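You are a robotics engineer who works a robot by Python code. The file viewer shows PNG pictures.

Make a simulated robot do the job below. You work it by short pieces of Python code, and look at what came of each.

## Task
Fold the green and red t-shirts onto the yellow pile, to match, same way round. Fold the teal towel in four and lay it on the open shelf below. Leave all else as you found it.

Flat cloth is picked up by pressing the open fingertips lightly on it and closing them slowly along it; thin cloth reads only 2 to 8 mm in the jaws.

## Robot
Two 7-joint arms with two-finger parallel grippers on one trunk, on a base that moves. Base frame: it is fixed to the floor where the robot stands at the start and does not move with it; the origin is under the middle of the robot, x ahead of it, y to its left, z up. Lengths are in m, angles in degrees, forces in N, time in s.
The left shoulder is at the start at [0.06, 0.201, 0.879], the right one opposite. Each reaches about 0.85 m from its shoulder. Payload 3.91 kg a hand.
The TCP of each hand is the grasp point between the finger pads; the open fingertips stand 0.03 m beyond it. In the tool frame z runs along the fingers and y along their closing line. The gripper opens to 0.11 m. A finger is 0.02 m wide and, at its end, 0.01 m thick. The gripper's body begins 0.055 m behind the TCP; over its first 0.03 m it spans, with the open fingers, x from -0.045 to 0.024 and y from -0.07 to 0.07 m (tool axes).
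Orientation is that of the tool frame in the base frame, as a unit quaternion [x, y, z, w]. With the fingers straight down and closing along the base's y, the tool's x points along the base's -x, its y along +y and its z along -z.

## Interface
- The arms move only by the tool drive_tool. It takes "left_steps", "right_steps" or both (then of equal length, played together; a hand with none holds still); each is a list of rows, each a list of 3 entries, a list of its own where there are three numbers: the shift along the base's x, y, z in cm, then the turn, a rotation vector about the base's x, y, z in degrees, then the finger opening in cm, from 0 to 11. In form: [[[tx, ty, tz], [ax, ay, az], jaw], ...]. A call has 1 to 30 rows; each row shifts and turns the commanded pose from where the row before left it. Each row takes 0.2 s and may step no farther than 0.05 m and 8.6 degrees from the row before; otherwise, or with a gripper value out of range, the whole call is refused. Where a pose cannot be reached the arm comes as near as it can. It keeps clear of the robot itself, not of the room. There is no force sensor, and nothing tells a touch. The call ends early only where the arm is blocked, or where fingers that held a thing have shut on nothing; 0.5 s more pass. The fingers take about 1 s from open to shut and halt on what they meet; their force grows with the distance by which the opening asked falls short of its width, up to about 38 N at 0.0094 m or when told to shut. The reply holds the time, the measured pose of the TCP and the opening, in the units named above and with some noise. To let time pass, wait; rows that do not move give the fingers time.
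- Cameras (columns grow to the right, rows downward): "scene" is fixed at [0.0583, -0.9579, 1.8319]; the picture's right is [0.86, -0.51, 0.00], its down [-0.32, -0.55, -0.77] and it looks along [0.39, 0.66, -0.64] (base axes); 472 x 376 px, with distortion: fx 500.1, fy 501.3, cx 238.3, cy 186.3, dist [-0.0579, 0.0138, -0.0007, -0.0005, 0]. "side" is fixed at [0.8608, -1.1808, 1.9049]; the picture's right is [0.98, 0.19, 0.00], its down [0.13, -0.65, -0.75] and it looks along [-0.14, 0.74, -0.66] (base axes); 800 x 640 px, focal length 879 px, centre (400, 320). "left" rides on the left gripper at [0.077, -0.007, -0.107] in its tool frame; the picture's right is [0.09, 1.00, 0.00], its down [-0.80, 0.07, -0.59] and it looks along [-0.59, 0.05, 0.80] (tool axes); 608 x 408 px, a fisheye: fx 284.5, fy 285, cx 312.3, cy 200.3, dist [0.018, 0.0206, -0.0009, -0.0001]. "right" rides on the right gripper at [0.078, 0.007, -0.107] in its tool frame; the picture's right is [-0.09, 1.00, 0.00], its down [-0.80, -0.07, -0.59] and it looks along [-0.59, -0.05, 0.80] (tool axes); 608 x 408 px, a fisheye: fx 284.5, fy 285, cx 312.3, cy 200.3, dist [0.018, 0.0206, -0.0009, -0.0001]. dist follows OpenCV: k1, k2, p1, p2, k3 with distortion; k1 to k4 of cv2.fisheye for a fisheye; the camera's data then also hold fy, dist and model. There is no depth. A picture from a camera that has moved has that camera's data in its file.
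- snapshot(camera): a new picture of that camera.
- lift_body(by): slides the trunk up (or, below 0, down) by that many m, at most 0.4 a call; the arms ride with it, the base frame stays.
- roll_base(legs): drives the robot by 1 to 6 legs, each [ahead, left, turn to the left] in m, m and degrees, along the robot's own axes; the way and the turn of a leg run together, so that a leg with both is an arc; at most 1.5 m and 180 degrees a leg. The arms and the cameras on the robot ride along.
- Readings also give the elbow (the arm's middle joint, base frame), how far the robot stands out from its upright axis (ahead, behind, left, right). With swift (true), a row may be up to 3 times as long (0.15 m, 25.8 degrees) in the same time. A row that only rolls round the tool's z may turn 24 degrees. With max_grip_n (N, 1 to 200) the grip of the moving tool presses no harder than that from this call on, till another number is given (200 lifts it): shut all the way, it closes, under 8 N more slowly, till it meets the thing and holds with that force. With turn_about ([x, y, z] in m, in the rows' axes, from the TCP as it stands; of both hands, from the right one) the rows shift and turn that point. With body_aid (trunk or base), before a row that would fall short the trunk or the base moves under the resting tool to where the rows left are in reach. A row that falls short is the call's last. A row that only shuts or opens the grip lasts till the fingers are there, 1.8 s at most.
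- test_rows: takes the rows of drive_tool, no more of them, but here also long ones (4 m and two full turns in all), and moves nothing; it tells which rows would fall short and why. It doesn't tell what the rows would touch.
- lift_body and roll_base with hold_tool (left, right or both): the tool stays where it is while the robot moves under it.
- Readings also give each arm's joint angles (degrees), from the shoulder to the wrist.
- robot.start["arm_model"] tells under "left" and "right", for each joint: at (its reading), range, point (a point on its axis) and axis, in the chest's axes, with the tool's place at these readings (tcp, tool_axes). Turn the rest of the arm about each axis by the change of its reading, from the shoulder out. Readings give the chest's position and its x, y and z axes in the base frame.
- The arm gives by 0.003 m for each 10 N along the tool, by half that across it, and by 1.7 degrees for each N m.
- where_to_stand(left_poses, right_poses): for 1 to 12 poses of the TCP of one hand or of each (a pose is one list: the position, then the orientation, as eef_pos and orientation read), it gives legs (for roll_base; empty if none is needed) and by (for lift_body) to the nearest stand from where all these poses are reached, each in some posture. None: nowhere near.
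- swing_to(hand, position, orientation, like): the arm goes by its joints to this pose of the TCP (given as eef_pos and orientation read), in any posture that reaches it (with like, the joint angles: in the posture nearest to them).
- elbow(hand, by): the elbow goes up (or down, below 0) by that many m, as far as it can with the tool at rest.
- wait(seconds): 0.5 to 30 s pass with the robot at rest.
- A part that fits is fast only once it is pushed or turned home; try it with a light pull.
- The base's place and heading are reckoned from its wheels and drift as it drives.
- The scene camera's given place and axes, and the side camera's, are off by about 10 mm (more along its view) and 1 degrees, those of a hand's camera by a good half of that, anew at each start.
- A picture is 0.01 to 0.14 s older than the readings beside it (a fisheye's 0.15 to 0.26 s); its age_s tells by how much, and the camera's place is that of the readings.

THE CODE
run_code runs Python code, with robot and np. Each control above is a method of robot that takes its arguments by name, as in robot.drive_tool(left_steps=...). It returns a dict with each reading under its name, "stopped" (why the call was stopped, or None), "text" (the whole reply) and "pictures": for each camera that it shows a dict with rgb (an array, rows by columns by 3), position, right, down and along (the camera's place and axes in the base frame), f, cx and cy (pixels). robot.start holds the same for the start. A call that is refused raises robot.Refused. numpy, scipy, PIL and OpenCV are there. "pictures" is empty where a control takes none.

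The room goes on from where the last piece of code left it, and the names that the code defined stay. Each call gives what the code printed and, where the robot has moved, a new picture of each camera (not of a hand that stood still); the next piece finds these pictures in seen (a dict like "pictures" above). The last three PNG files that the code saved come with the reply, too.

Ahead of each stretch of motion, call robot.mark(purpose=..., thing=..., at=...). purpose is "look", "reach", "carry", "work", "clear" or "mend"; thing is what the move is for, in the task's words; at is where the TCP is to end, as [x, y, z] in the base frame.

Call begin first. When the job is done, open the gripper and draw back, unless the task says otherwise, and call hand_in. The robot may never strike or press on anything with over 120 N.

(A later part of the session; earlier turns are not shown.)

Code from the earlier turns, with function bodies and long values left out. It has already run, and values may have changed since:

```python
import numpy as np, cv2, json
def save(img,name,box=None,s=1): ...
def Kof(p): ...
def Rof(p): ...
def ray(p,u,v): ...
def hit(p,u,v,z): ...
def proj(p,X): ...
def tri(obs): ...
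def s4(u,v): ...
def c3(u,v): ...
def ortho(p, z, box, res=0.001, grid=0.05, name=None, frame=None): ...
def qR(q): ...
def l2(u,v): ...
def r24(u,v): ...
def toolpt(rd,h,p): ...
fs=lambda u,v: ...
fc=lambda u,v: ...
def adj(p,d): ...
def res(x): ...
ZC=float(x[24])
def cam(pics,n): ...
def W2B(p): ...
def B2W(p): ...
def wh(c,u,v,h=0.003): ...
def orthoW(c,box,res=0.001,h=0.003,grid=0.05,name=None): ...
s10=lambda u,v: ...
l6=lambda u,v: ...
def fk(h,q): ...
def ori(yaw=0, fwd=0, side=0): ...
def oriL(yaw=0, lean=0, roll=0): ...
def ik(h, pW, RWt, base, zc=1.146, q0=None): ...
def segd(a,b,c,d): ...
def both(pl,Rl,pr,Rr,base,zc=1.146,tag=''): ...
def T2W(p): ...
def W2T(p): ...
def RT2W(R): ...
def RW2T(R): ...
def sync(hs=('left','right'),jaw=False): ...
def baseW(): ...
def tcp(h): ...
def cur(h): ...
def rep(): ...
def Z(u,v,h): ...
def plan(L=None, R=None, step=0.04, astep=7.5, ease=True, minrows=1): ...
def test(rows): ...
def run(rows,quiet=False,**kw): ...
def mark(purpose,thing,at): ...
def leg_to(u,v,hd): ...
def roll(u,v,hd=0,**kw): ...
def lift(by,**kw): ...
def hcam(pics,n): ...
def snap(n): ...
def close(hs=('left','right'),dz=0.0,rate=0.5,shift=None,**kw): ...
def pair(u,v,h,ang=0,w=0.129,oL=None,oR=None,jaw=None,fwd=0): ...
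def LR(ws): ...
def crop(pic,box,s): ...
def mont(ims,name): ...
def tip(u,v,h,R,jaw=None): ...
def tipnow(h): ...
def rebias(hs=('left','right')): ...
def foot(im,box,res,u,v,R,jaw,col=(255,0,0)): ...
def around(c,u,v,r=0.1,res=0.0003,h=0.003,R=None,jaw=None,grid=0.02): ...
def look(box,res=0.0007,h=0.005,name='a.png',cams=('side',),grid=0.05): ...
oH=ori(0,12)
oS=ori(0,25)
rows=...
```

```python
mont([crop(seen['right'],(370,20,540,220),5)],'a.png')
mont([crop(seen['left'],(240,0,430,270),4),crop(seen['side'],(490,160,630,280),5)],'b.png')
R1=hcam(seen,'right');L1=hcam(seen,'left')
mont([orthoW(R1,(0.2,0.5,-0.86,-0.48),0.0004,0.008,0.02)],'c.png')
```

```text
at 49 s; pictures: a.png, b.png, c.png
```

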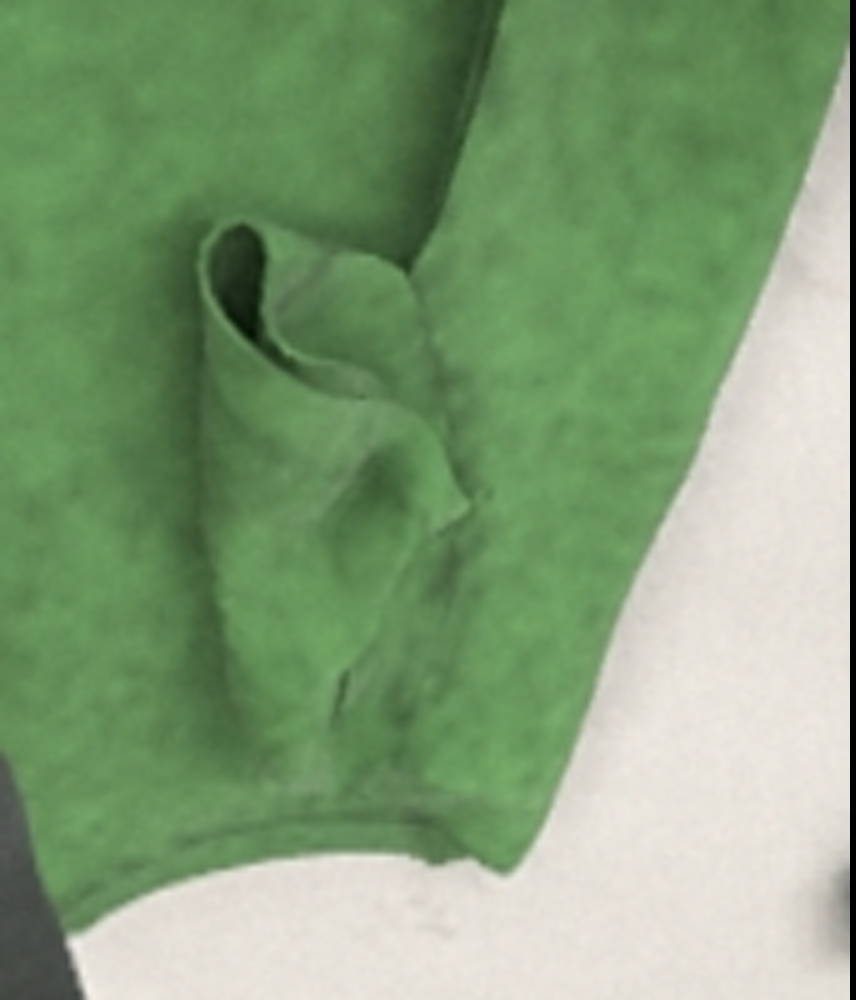

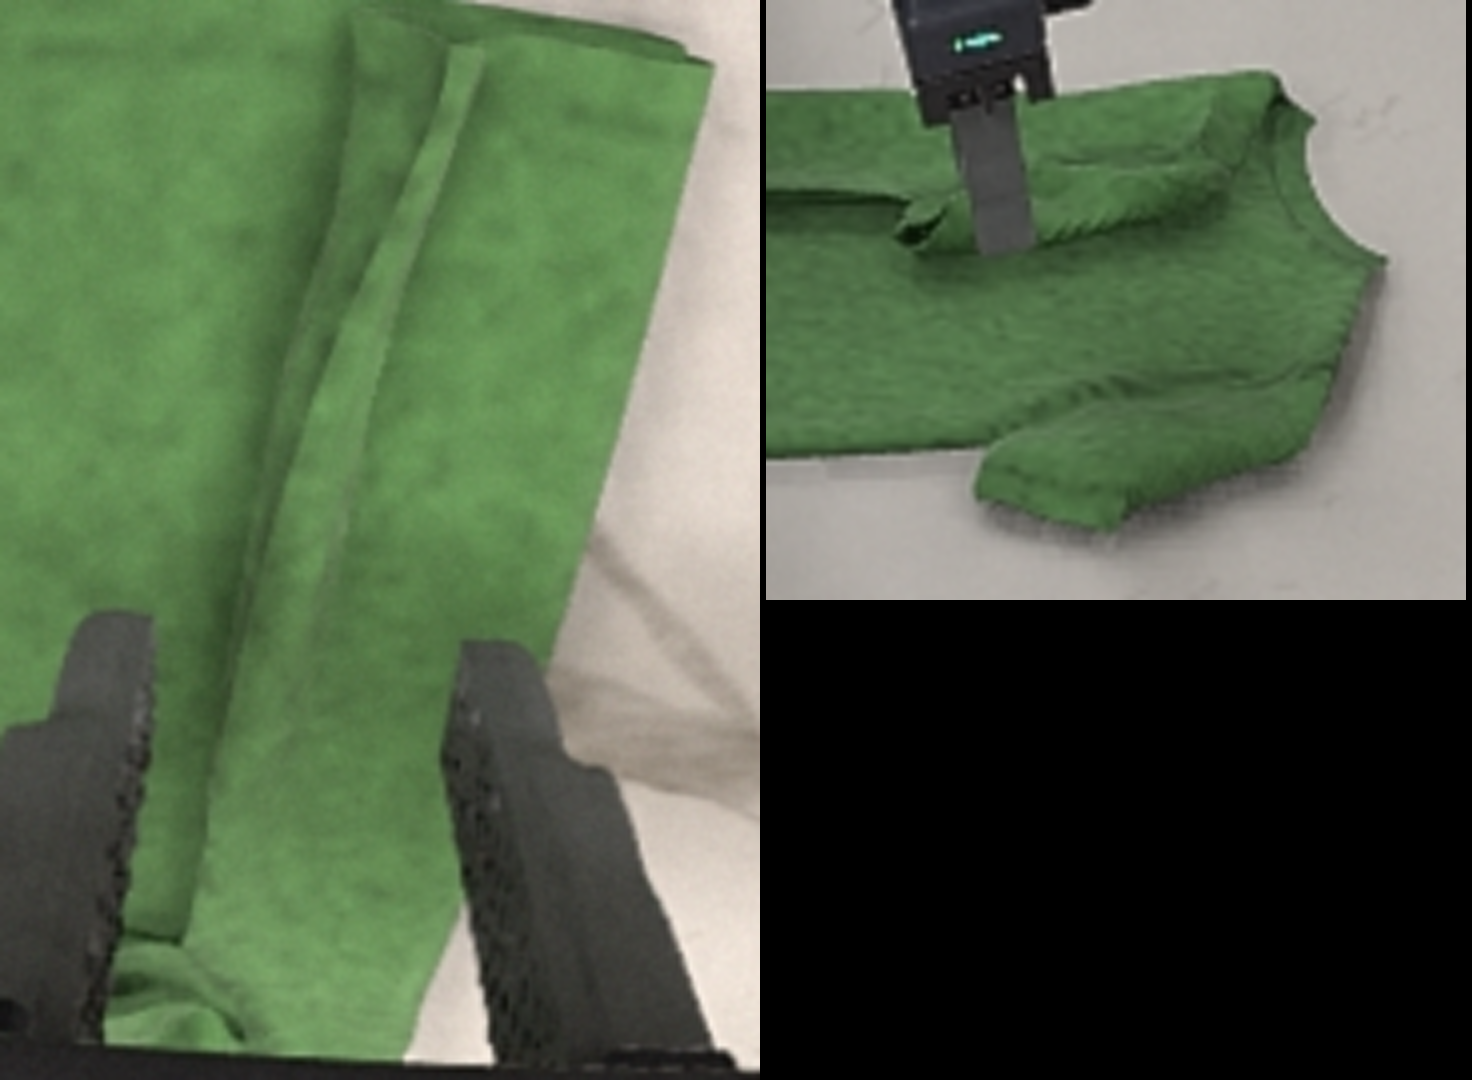

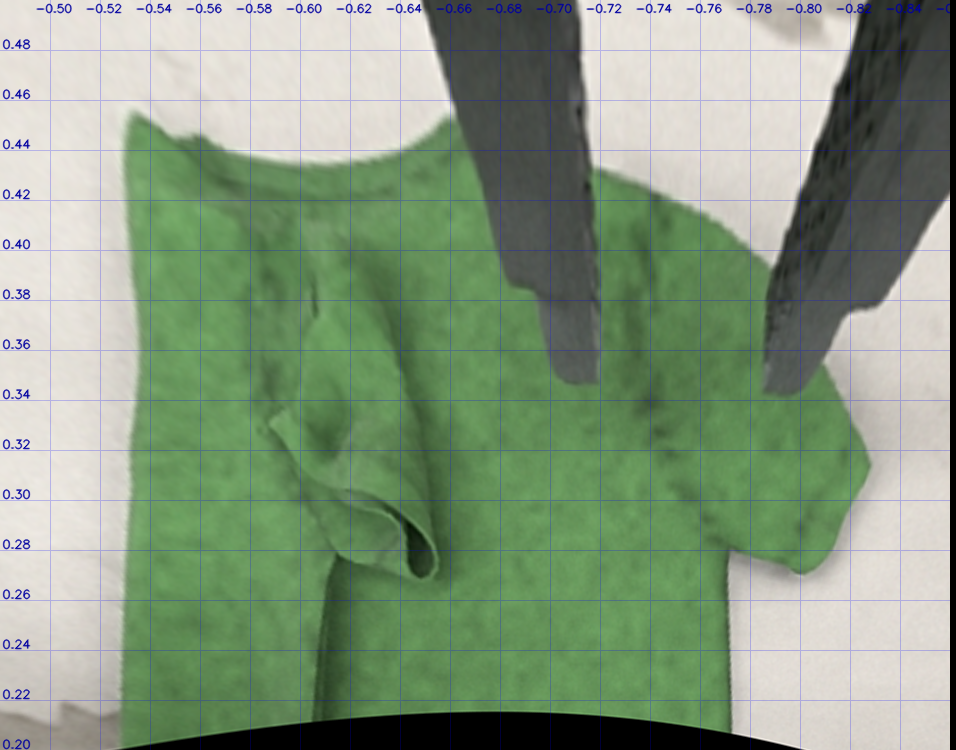

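```python
oW=ori(12,10)
rows=plan(L=[tip(0.27,-0.555,0.06,ori(8,10),4.5),tip(0.318,-0.558,0.022,oW,4.5),tip(0.322,-0.570,0.0105,oW,4.5),tip(0.338,-0.625,0.0095,oW,4.5),tip(0.352,-0.68,0.009,oW,4.5),tip(0.35,-0.73,0.055,ori(0,22),4.5),tip(0.335,-0.792,0.055,oS,4.5)],
          R=[tip(0.10,-0.76,0.075,oH,3.0),tip(0.055,-0.755,0.045,oH,3.0),tip(0.045,-0.752,0.03,oH,3.0),tip(0.042,-0.752,0.02,oH,3.0),tip(0.042,-0.752,0.015,oH,3.0),tip(0.042,-0.752,0.015,oH,3.0),tip(0.042,-0.752,0.015,oH,3.0)],step=[0.045,0.035,0.012,0.018,0.018,0.035,0.035])
test(rows)
mark('work','green t-shirt',Z(0.335,-0.792,0.08))
run(rows)
L1=hcam(seen,'left');R1=hcam(seen,'right')
L1=snap('left');R1=snap('right')
mont([around(L1,0.335,-0.75,0.15,0.00045,h=0.012),around(R1,0.042,-0.752,R=oH,jaw=3.0)],'a.png')
```

```text
20 rows: every row is in reach
t 53.9 stopped None base [-0.297 -0.614 -0.2  ] chest z 1.1188 out [0.64, 0.29, 0.3, 0.3]
  left W [0.3215, -0.7916, 0.082] err mm [-0.8  0.4 -0.2] deg 0.2 jaw 44.6 mm q [-40.  76.  -4.  43. -33.  56.  52.] elb [ 0.017 -0.583  1.266]
  right W [0.0354, -0.7527, 0.0437] err mm [-0.3 -0.7 -0.7] deg 0.2 jaw 30.1 mm q [-50.  30. -37. 137. -23.  13.  37.] elb [-0.129 -0.795  1.439]
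at 54 s; pictures: scene, right, left, side, a.png
```

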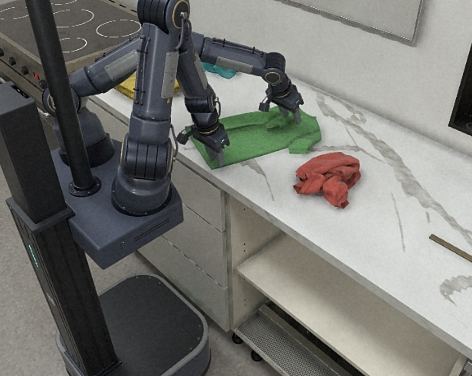

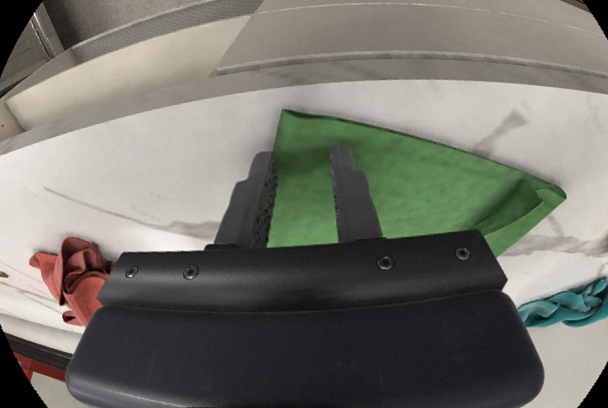

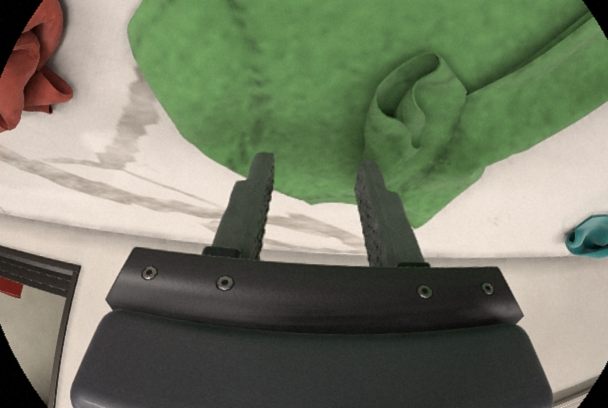

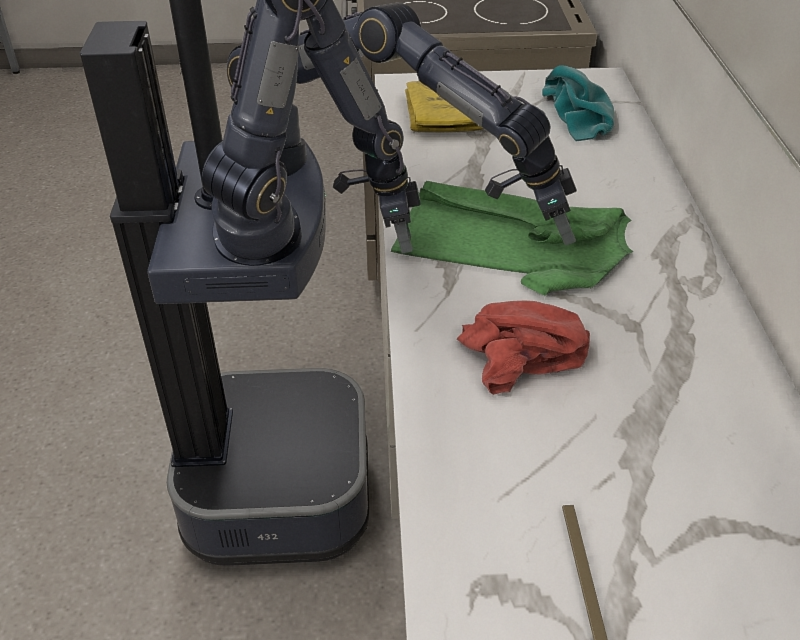

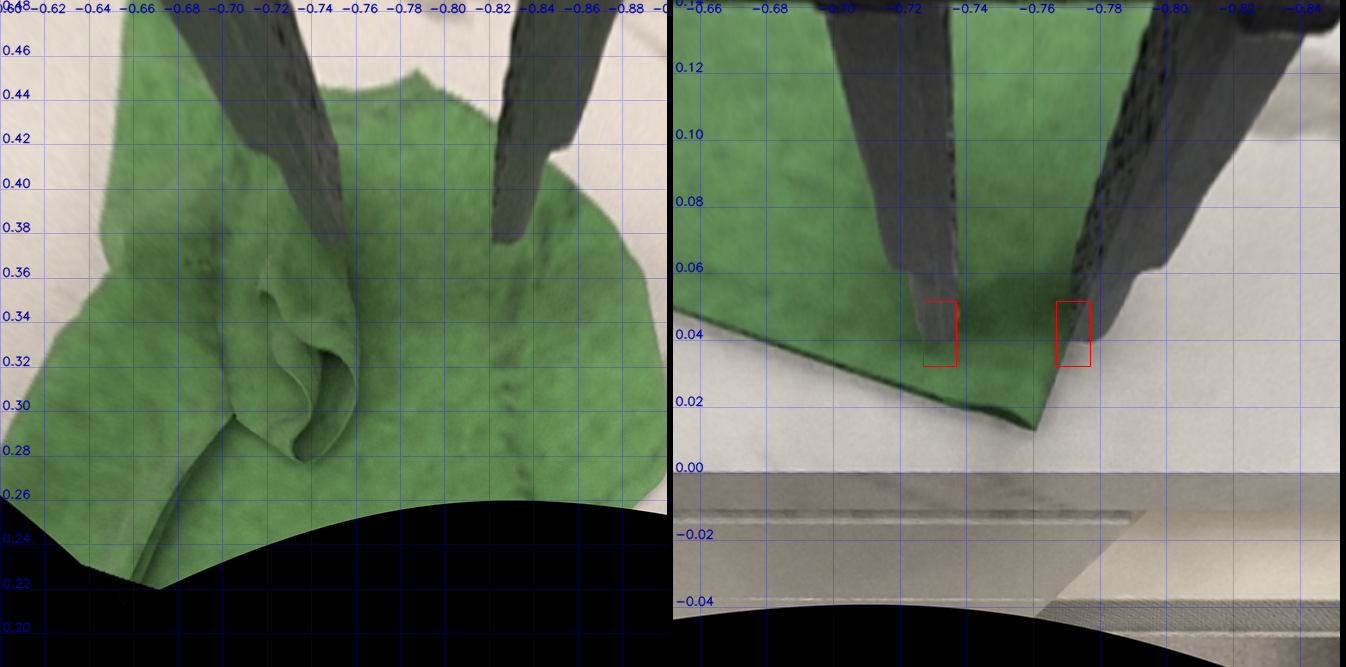

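```python
look((-0.03,0.55,-1.0,-0.45),cams=('side','scene'))
mont([crop(seen['left'],(330,10,530,240),4.5),crop(seen['side'],(490,180,650,305),4.5)],'b.png')
```

```text
at 54 s; pictures: a.png, b.png
```

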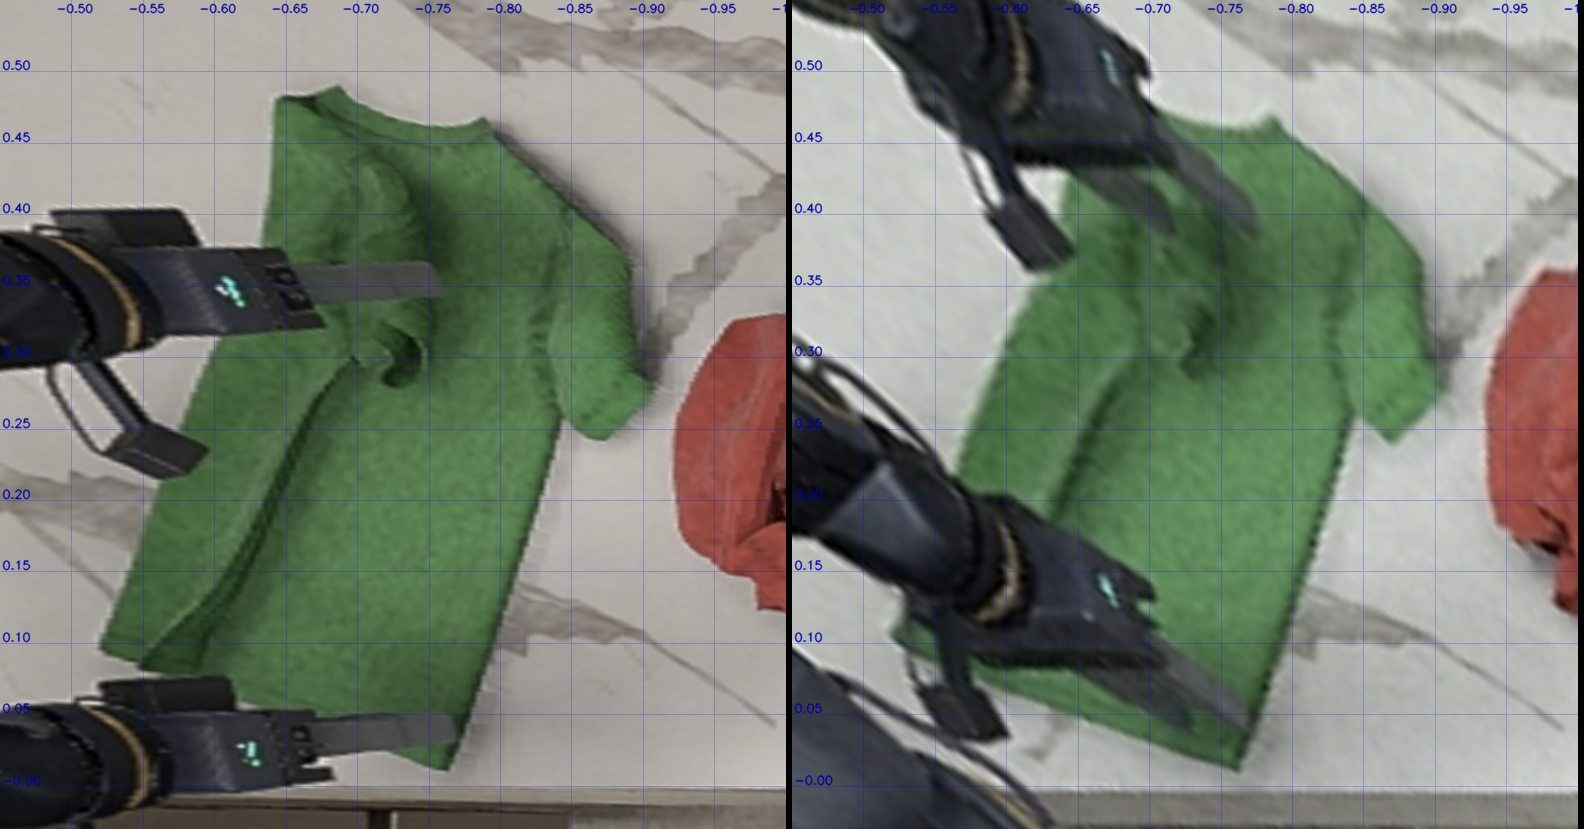

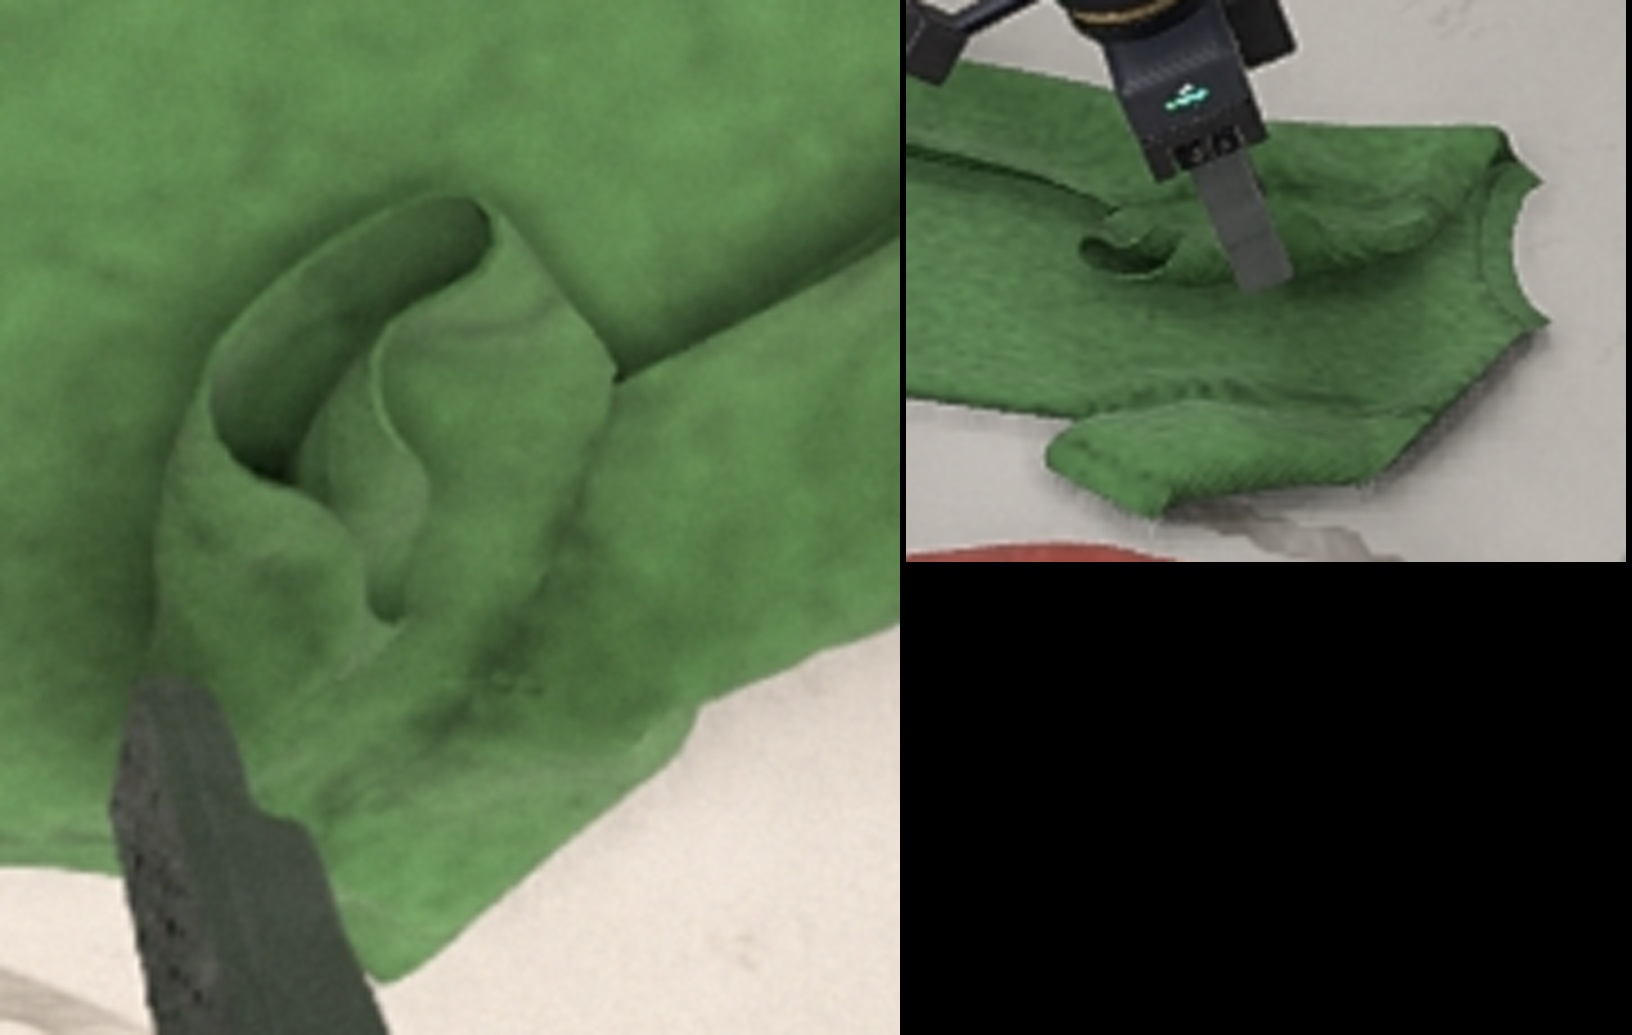

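```python
S1=snap('side');L1=snap('left');R1=snap('right')
lc=lambda u,v:(330+u/4.5,10+v/4.5); sc=lambda u,v:(490+(u-906)/4.5,180+v/4.5)
for nm,a,b_ in [('loop end',(478,200),(1080,247)),('lip',(225,440),(1165,268)),('armpit',(615,378),(1112,212)),('fold corner',(388,982),(1500,130))]:
    X,e=tri([(L1,*lc(*a)),(S1,*sc(*b_))]); print(nm,B2W(X)-[0,0,ZC],e)
for h in(0.008,0.012,0.016): print(h,'tip',wh(L1,*lc(397,628),h),'lip mid',wh(L1,*lc(340,520),h))
mont([crop(S1,(520,205,600,260),10),crop(snap('scene'),(255,105,325,160),10)],'a.png')
```

```text
loop end [ 0.278 -0.734  0.011] [0.0002, 0.0002]
lip [ 0.311 -0.759  0.019] [0.0028, 0.0028]
armpit [ 0.298 -0.705  0.01 ] [0.0017, 0.0017]
fold corner [ 0.474 -0.669  0.021] [0.0003, 0.0003]
0.008 tip [ 0.36  -0.713  0.917] lip mid [ 0.337 -0.732  0.917]
0.012 tip [ 0.356 -0.716  0.921] lip mid [ 0.333 -0.734  0.921]
0.016 tip [ 0.351 -0.718  0.925] lip mid [ 0.33  -0.736  0.925]
at 54 s; pictures: a.png
```

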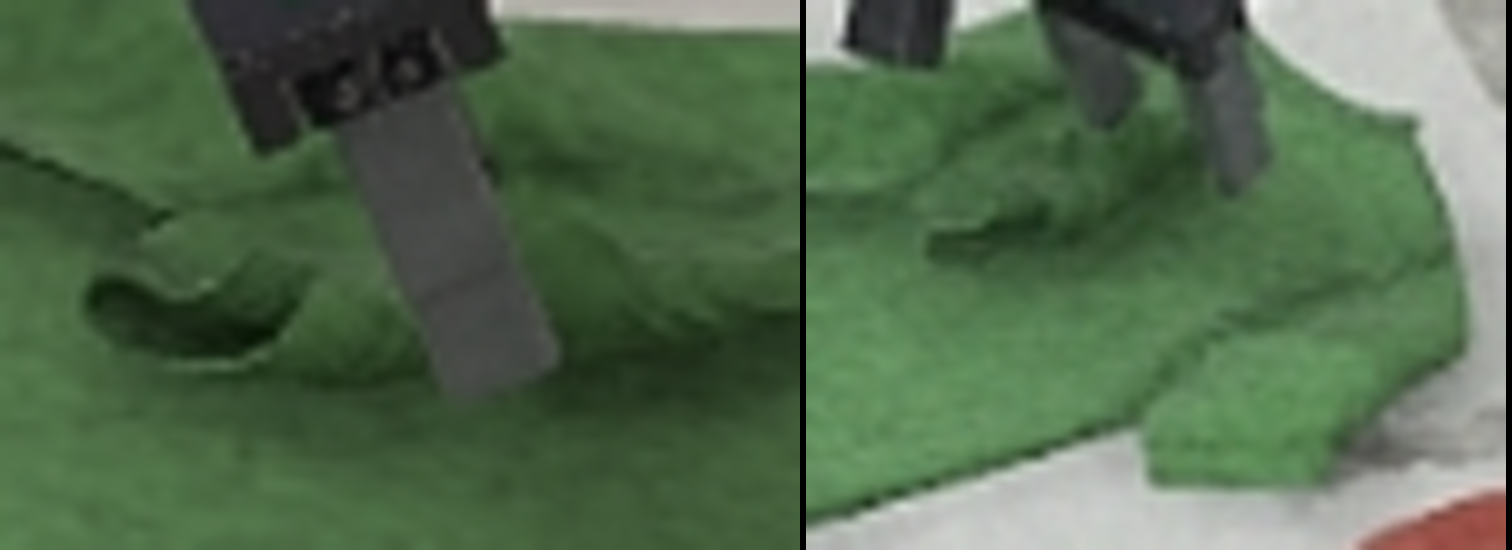

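```python
oW=ori(0,20)
rows=plan(L=[tip(0.335,-0.735,0.05,oW,1.0),tip(0.335,-0.703,0.032,oW,0),tip(0.335,-0.706,0.0145,oW,0),tip(0.337,-0.75,0.0135,oW,0),tip(0.34,-0.80,0.011,oW,0),tip(0.33,-0.835,0.05,ori(-8,26),3.0),tip(0.315,-0.872,0.06,ori(-12,30),4.0)],step=[0.035,0.03,0.012,0.016,0.016,0.03,0.03])
test(rows)
mark('mend','green t-shirt',Z(0.315,-0.872,0.085))
run(rows)
look((-0.03,0.55,-1.0,-0.45),cams=('side','left'),h=0.008)
```

```text
15 rows: every row is in reach
t 57.5 stopped None base [-0.297 -0.614 -0.2  ] chest z 1.1193 out [0.62, 0.29, 0.3, 0.32]
  left W [0.2991, -0.8724, 0.0854] err mm [-0.9 -0.4 -0.6] deg 0.1 jaw 40.2 mm q [-47.  86.  -4.  28. -36.  62.  46.] elb [-0.005 -0.637  1.225]
  right W [0.0356, -0.7529, 0.0436] err mm [-0.2 -0.9 -0.8] deg 0.2 jaw 30.1 mm q [-50.  30. -37. 137. -22.  13.  37.] elb [-0.128 -0.795  1.439]
at 57 s; pictures: scene, left, side, a.png
```

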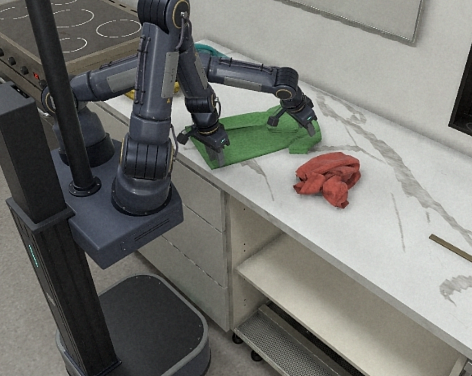

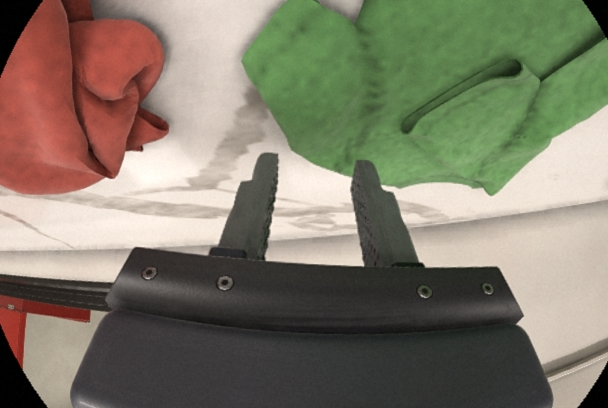

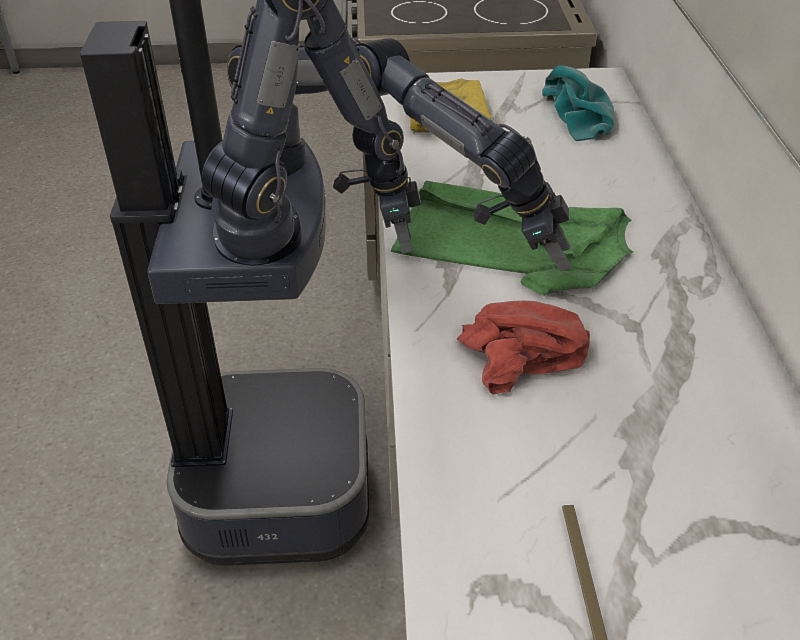

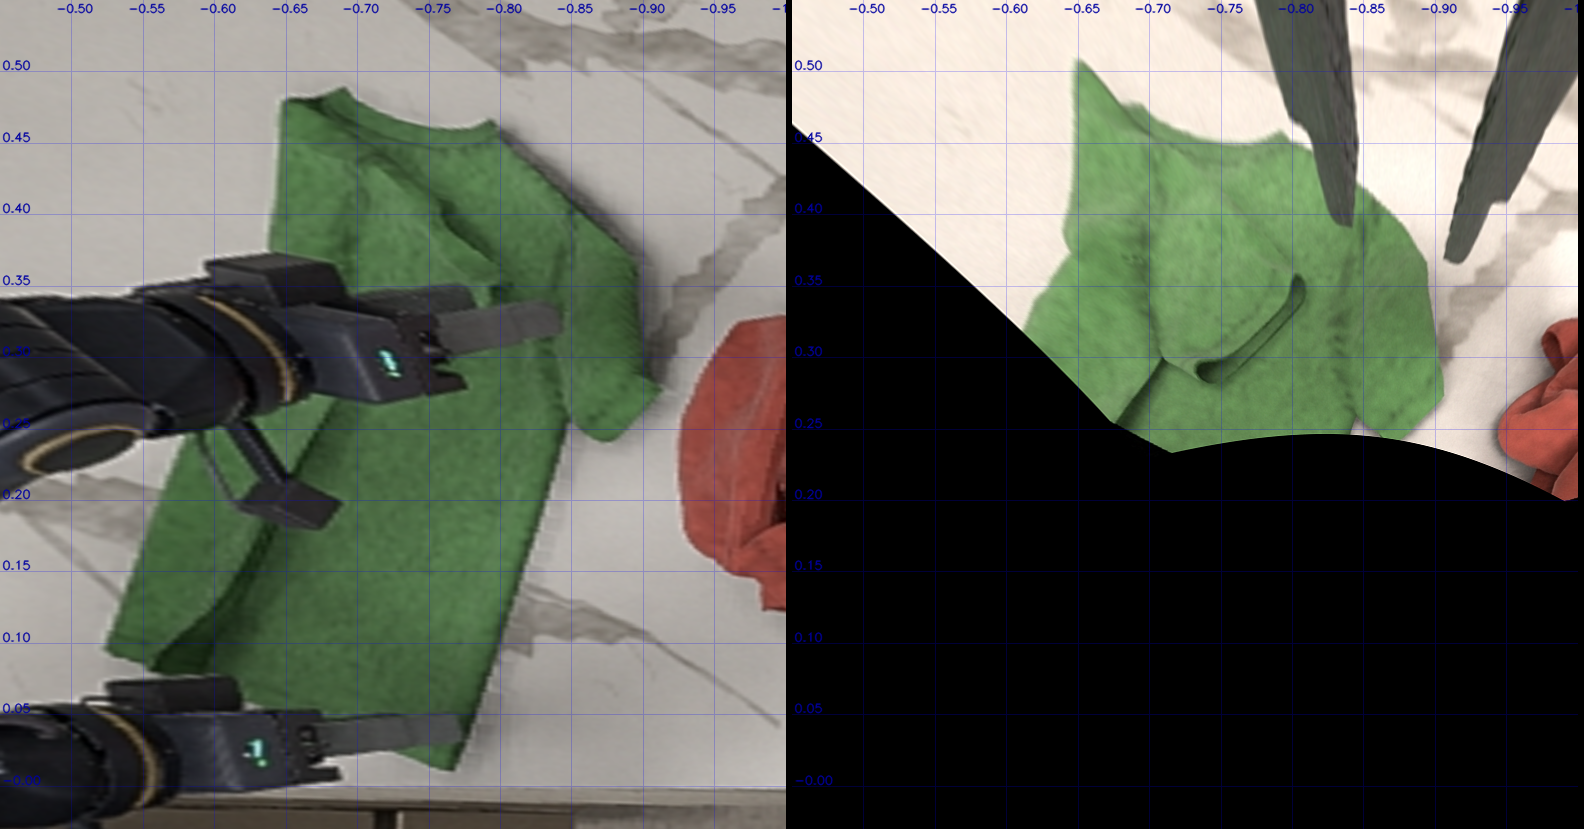

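```python
e=np.array([0.95,-0.312]); n=np.array([0.312,0.95])
oH=oriL(-18,12); oS=oriL(-15,32)
rows=plan(L=[tip(0.313,-0.886,0.035,oS,4.5),tip(0.313,-0.887,0.012,oS),tip(0.313,-0.887,0.0055,oS)],R=[tip(0.042,-0.751,0.012,oriL(-12,12)),tip(0.042,-0.751,0.008,oH),tip(0.042,-0.751,0.0025,oH)],step=[0.025,0.015,0.005])
test(rows)
mark('reach','green t-shirt',Z(0.313,-0.887,0.033))
run(rows)
close(shift={'left':[*(0.012*n),0],'right':[*(0.012*n),0]},rate=0.5)
print(tipnow('left'),tipnow('right'))
```

```text
6 rows: every row is in reach
t 59.0 stopped None base [-0.297 -0.614 -0.2  ] chest z 1.1196 out [0.62, 0.29, 0.3, 0.32]
  left W [0.2968, -0.8828, 0.036] err mm [-0.8  0.1  5. ] deg 0.5 jaw 45.3 mm q [-45.  86.  -4.  39. -37.  45.  49.] elb [ 0.001 -0.63   1.226]
  right W [0.0354, -0.7496, 0.0344] err mm [-0.7 -0.5  2.5] deg 0.4 jaw 29.9 mm q [-56.  36. -41. 136. -14.  12.  50.] elb [-0.124 -0.755  1.433]
t 61.4 stopped None base [-0.297 -0.614 -0.2  ] chest z 1.1194 out [0.62, 0.29, 0.3, 0.31]
  left W [0.3004, -0.8733, 0.036] err mm [-1.  -1.8  5. ] deg 0.5 jaw 2.9 mm q [-45.  84.  -4.  42. -37.  44.  49.] elb [ 0.004 -0.623  1.232]
  right W [0.0393, -0.7386, 0.0344] err mm [-0.5 -1.   2.5] deg 0.2 jaw 4.5 mm q [-57.  37. -40. 135. -13.  14.  51.] elb [-0.124 -0.746  1.431]
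[ 0.316 -0.878  0.011] [ 0.045 -0.74   0.005]
at 62 s; pictures: scene, right, left, side
```

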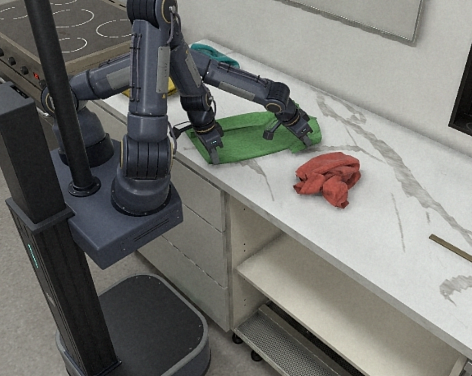

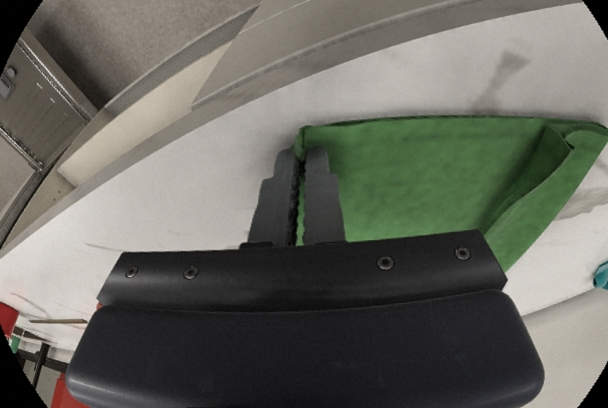

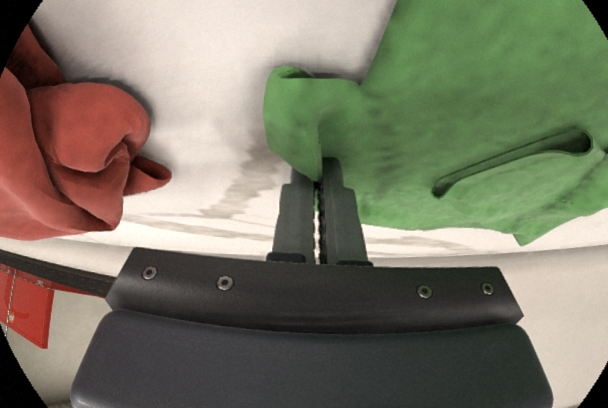

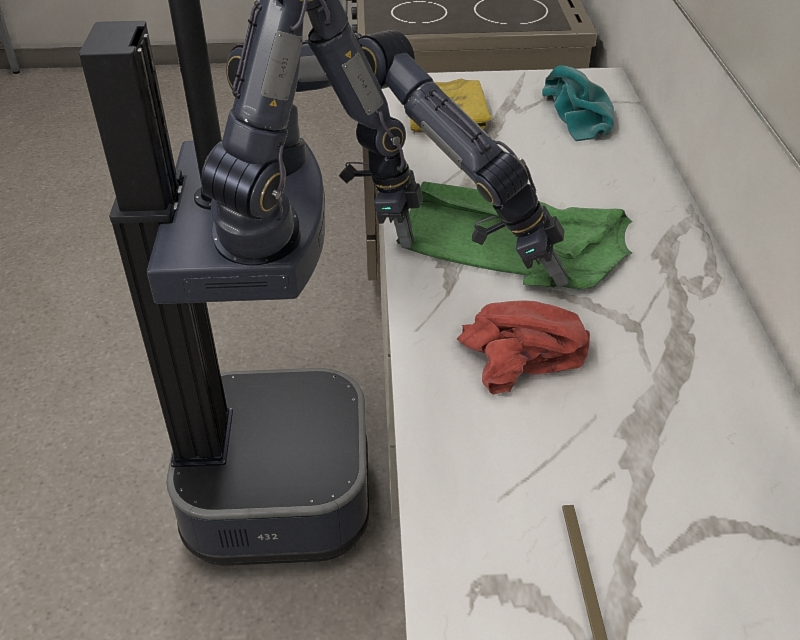

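```python
def arc(p0,d,prof,Rs): return [tip(*(np.array(p0)+np.array(d)*f),h,R) for (f,h),R in zip(prof,Rs)]
Lw=arc((0.317,-0.877),0.172*n,[(0.1,0.045),(0.48,0.072),(0.85,0.052),(1,0.022)],[oriL(-16,31,-2),oriL(-18,27,-8),oriL(-18,22,-13),oriL(-18,18,-15)])
Rw=arc((0.0455,-0.74),0.082*n,[(0.1,0.024),(0.48,0.038),(0.83,0.029),(1,0.013)],[oriL(-18,11,-2),oriL(-18,8,-8),oriL(-18,6,-13),oriL(-18,5,-15)])
rows=plan(L=Lw,R=Rw,step=0.024)
test(rows)
mark('work','green t-shirt',Lw[-1][0])
run(rows)
look((-0.03,0.55,-1.0,-0.45),cams=('side','scene'),h=0.006)
```

```text
11 rows: every row is in reach
t 64.8 stopped None base [-0.297 -0.614 -0.2  ] chest z 1.1193 out [0.69, 0.29, 0.29, 0.3]
  left W [0.3639, -0.7027, 0.0498] err mm [-0.7  0.8  0.2] deg 0.2 jaw 2.7 mm q [-15.  73.  17.  46. -26.  52.  10.] elb [ 0.078 -0.458  1.239]
  right W [0.0706, -0.6541, 0.0418] err mm [-0.5 -0.2 -0.1] deg 0.3 jaw 2.9 mm q [-62.  52. -34. 110.  -4.  45.  55.] elb [-0.109 -0.666  1.396]
at 65 s; pictures: scene, right, left, side, a.png
```

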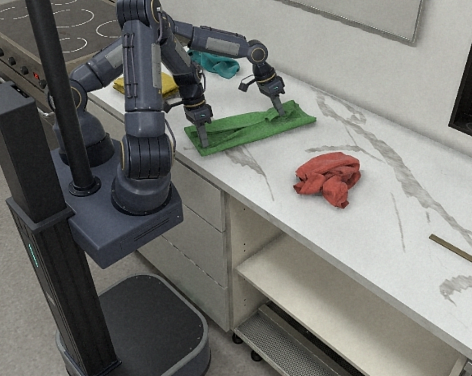

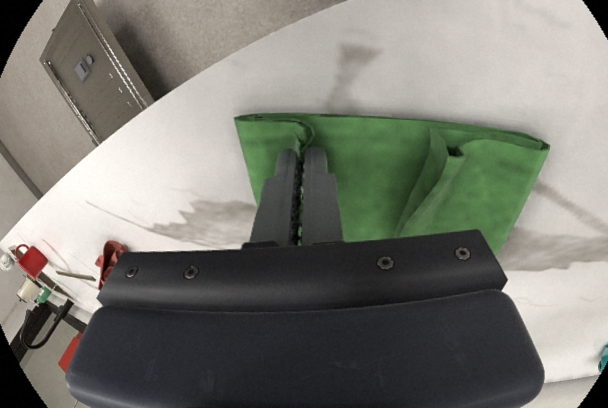

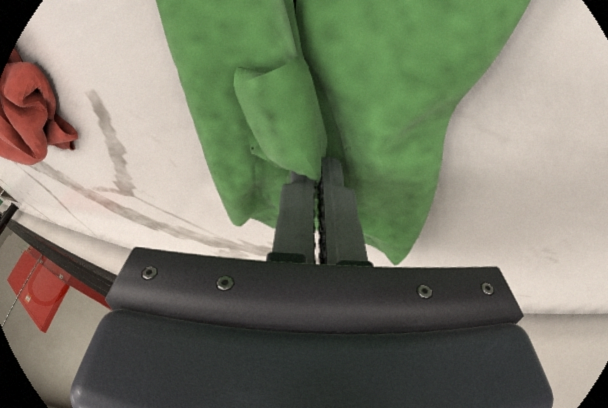

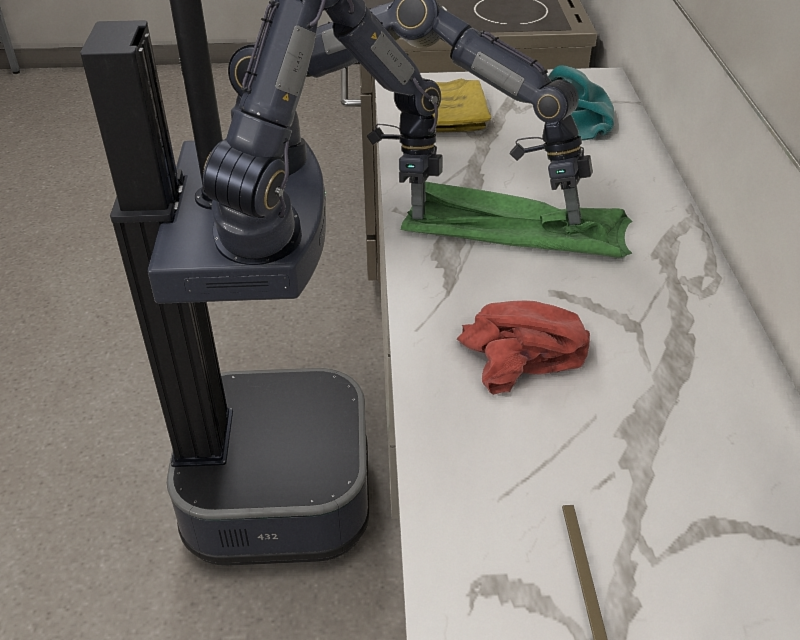

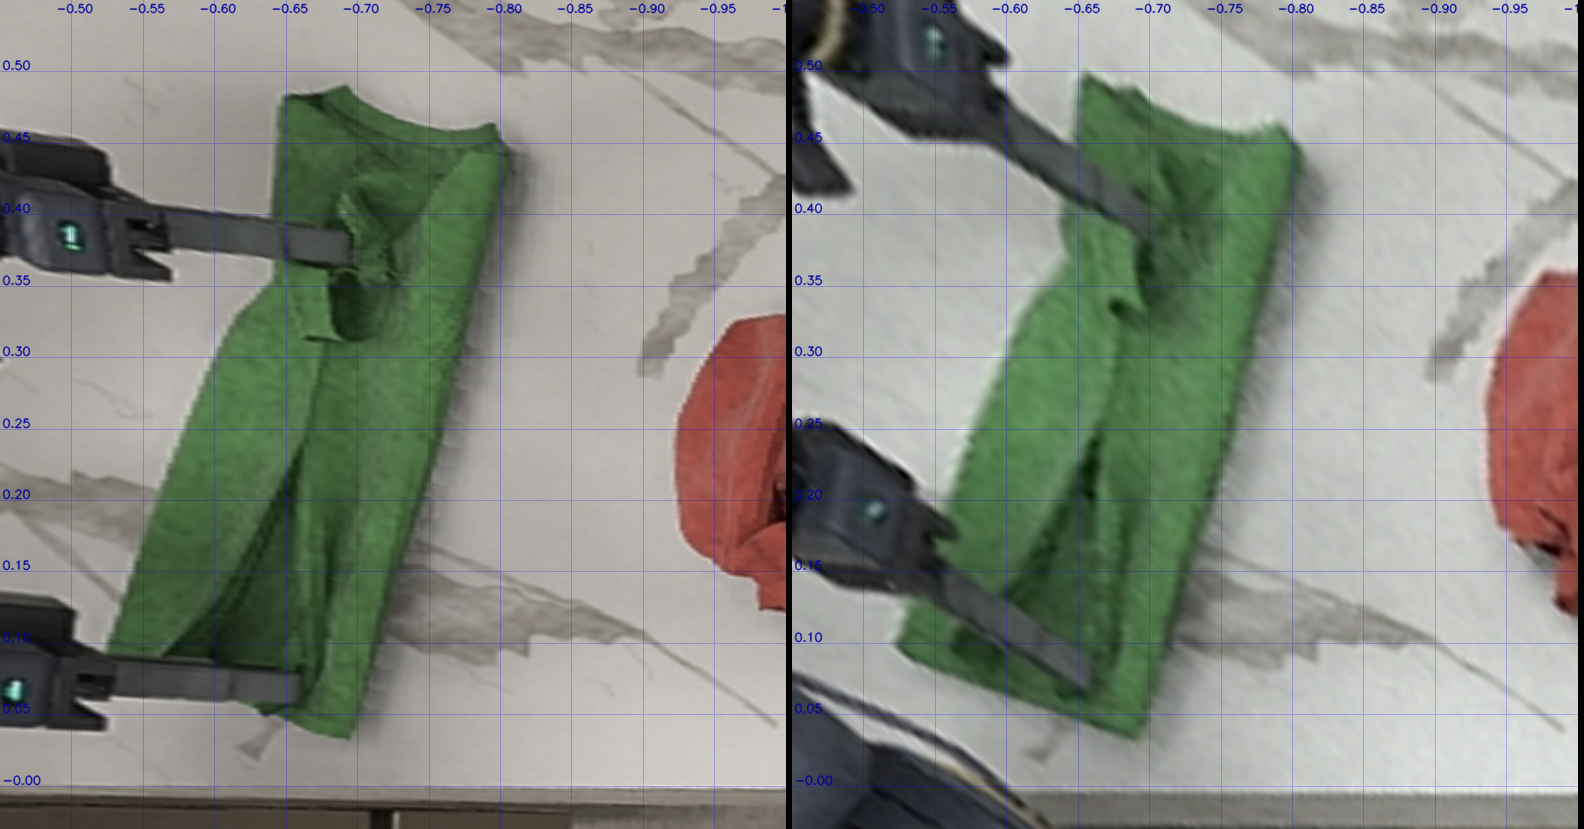

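```python
pL=np.array([0.317,-0.877])+0.172*n; pR=np.array([0.0455,-0.74])+0.082*n
Lw=[tip(*(pL-0.012*n),0.019,oriL(-18,18,-15),0),tip(*(pL-0.004*n),0.020,oriL(-18,18,-15),2.2),tip(*(pL+0.012*n),0.025,oriL(-18,18,-14),4.2),tip(*(pL+0.02*n),0.05,oriL(-18,18,-8),4.2),tip(*(pL-0.02*n),0.07,oriL(-18,20,0),3.0)]
Rw=[tip(*(pR),0.012,oriL(-18,5,-15),0),tip(*(pR+0.008*n),0.012,oriL(-18,5,-15),2.0),tip(*(pR+0.026*n),0.014,oriL(-18,5,-14),3.6),tip(*(pR+0.045*n),0.03,oriL(-18,5,-8),3.6),tip(*(pR+0.05*n+0.02*e),0.07,oriL(-18,5,0),5)]
rows=plan(L=Lw,R=Rw,step=[0.012,0.008,0.012,0.025,0.035],ease=False)
test(rows)
mark('clear','green t-shirt',Lw[-1][0])
run(rows)
look((-0.03,0.55,-0.9,-0.45),cams=('side','left'),h=0.012)
```

```text
6 rows: every row is in reach
t 67.6 stopped None base [-0.297 -0.614 -0.2  ] chest z 1.1199 out [0.68, 0.29, 0.29, 0.3]
  left W [0.3535, -0.7295, 0.0985] err mm [-1.2 -0.   0.3] deg 0.3 jaw 30.2 mm q [-20.  73.  28.  44. -55.  63.  31.] elb [ 0.069 -0.486  1.25 ]
  right W [0.1029, -0.6205, 0.0994] err mm [-0.3 -0.5 -0.5] deg 0.2 jaw 49.8 mm q [-58.  41. -32. 107.  -1.  44.  50.] elb [-0.119 -0.724  1.424]
at 68 s; pictures: scene, right, left, side, a.png
```

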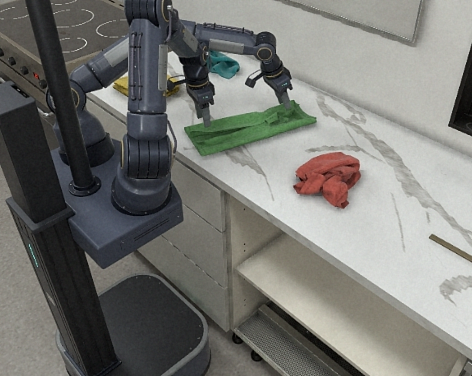

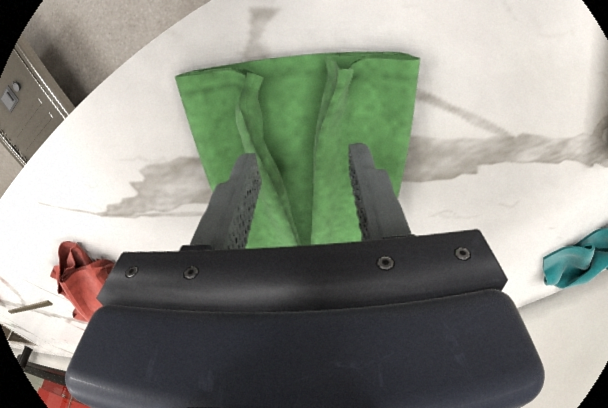

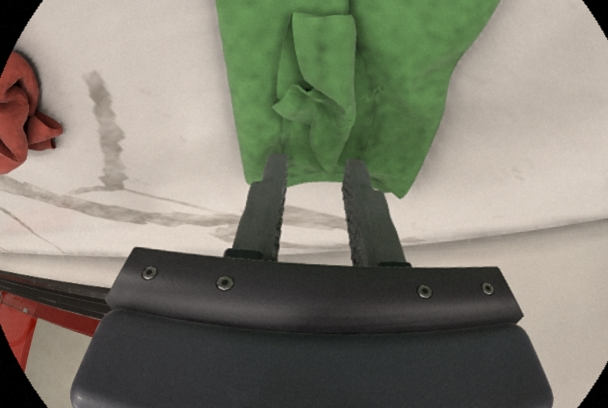

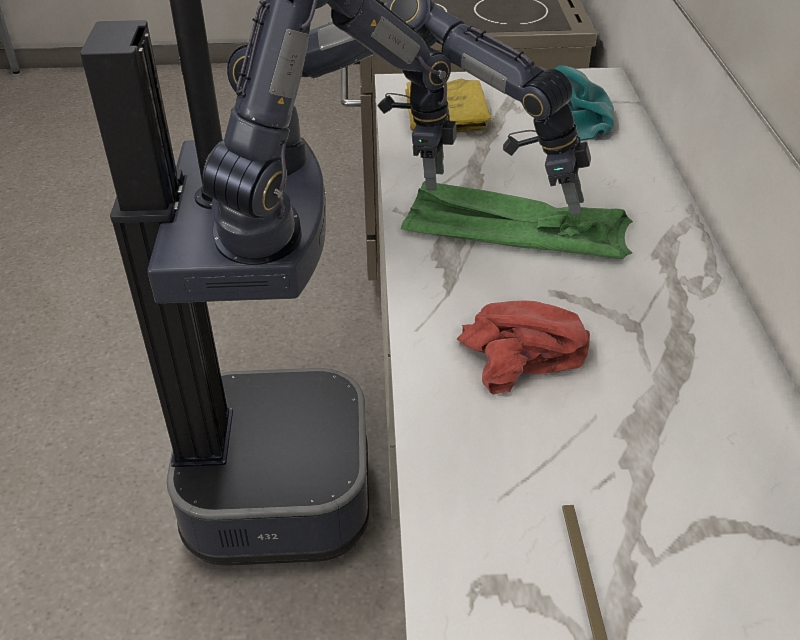

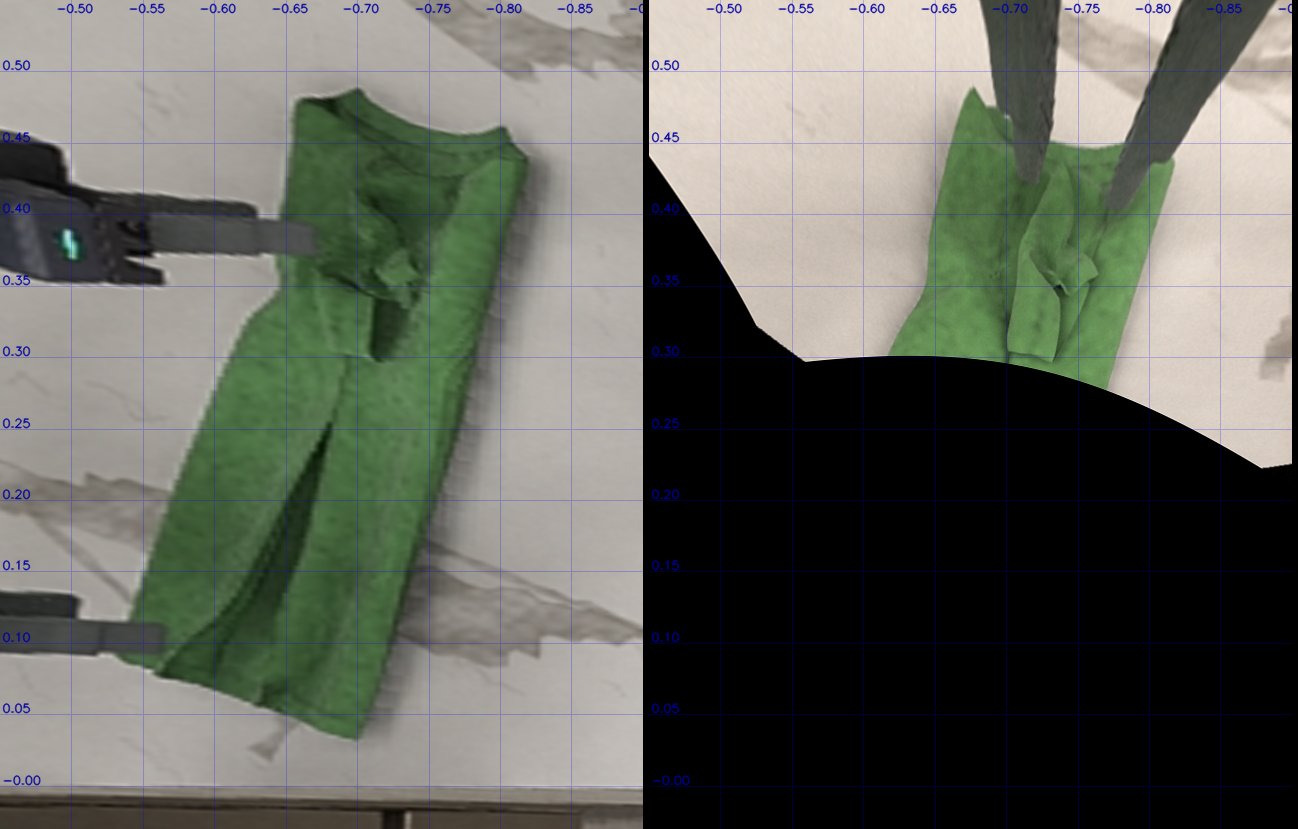

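```python
S1=snap('side');L1=snap('left');C1=snap('scene')
mont([crop(L1,(220,0,460,210),5)],'a.png')
mont([crop(S1,(515,195,640,270),7),crop(C1,(255,95,325,140),8)],'b.png')
```

```text
at 68 s; pictures: a.png, b.png
```

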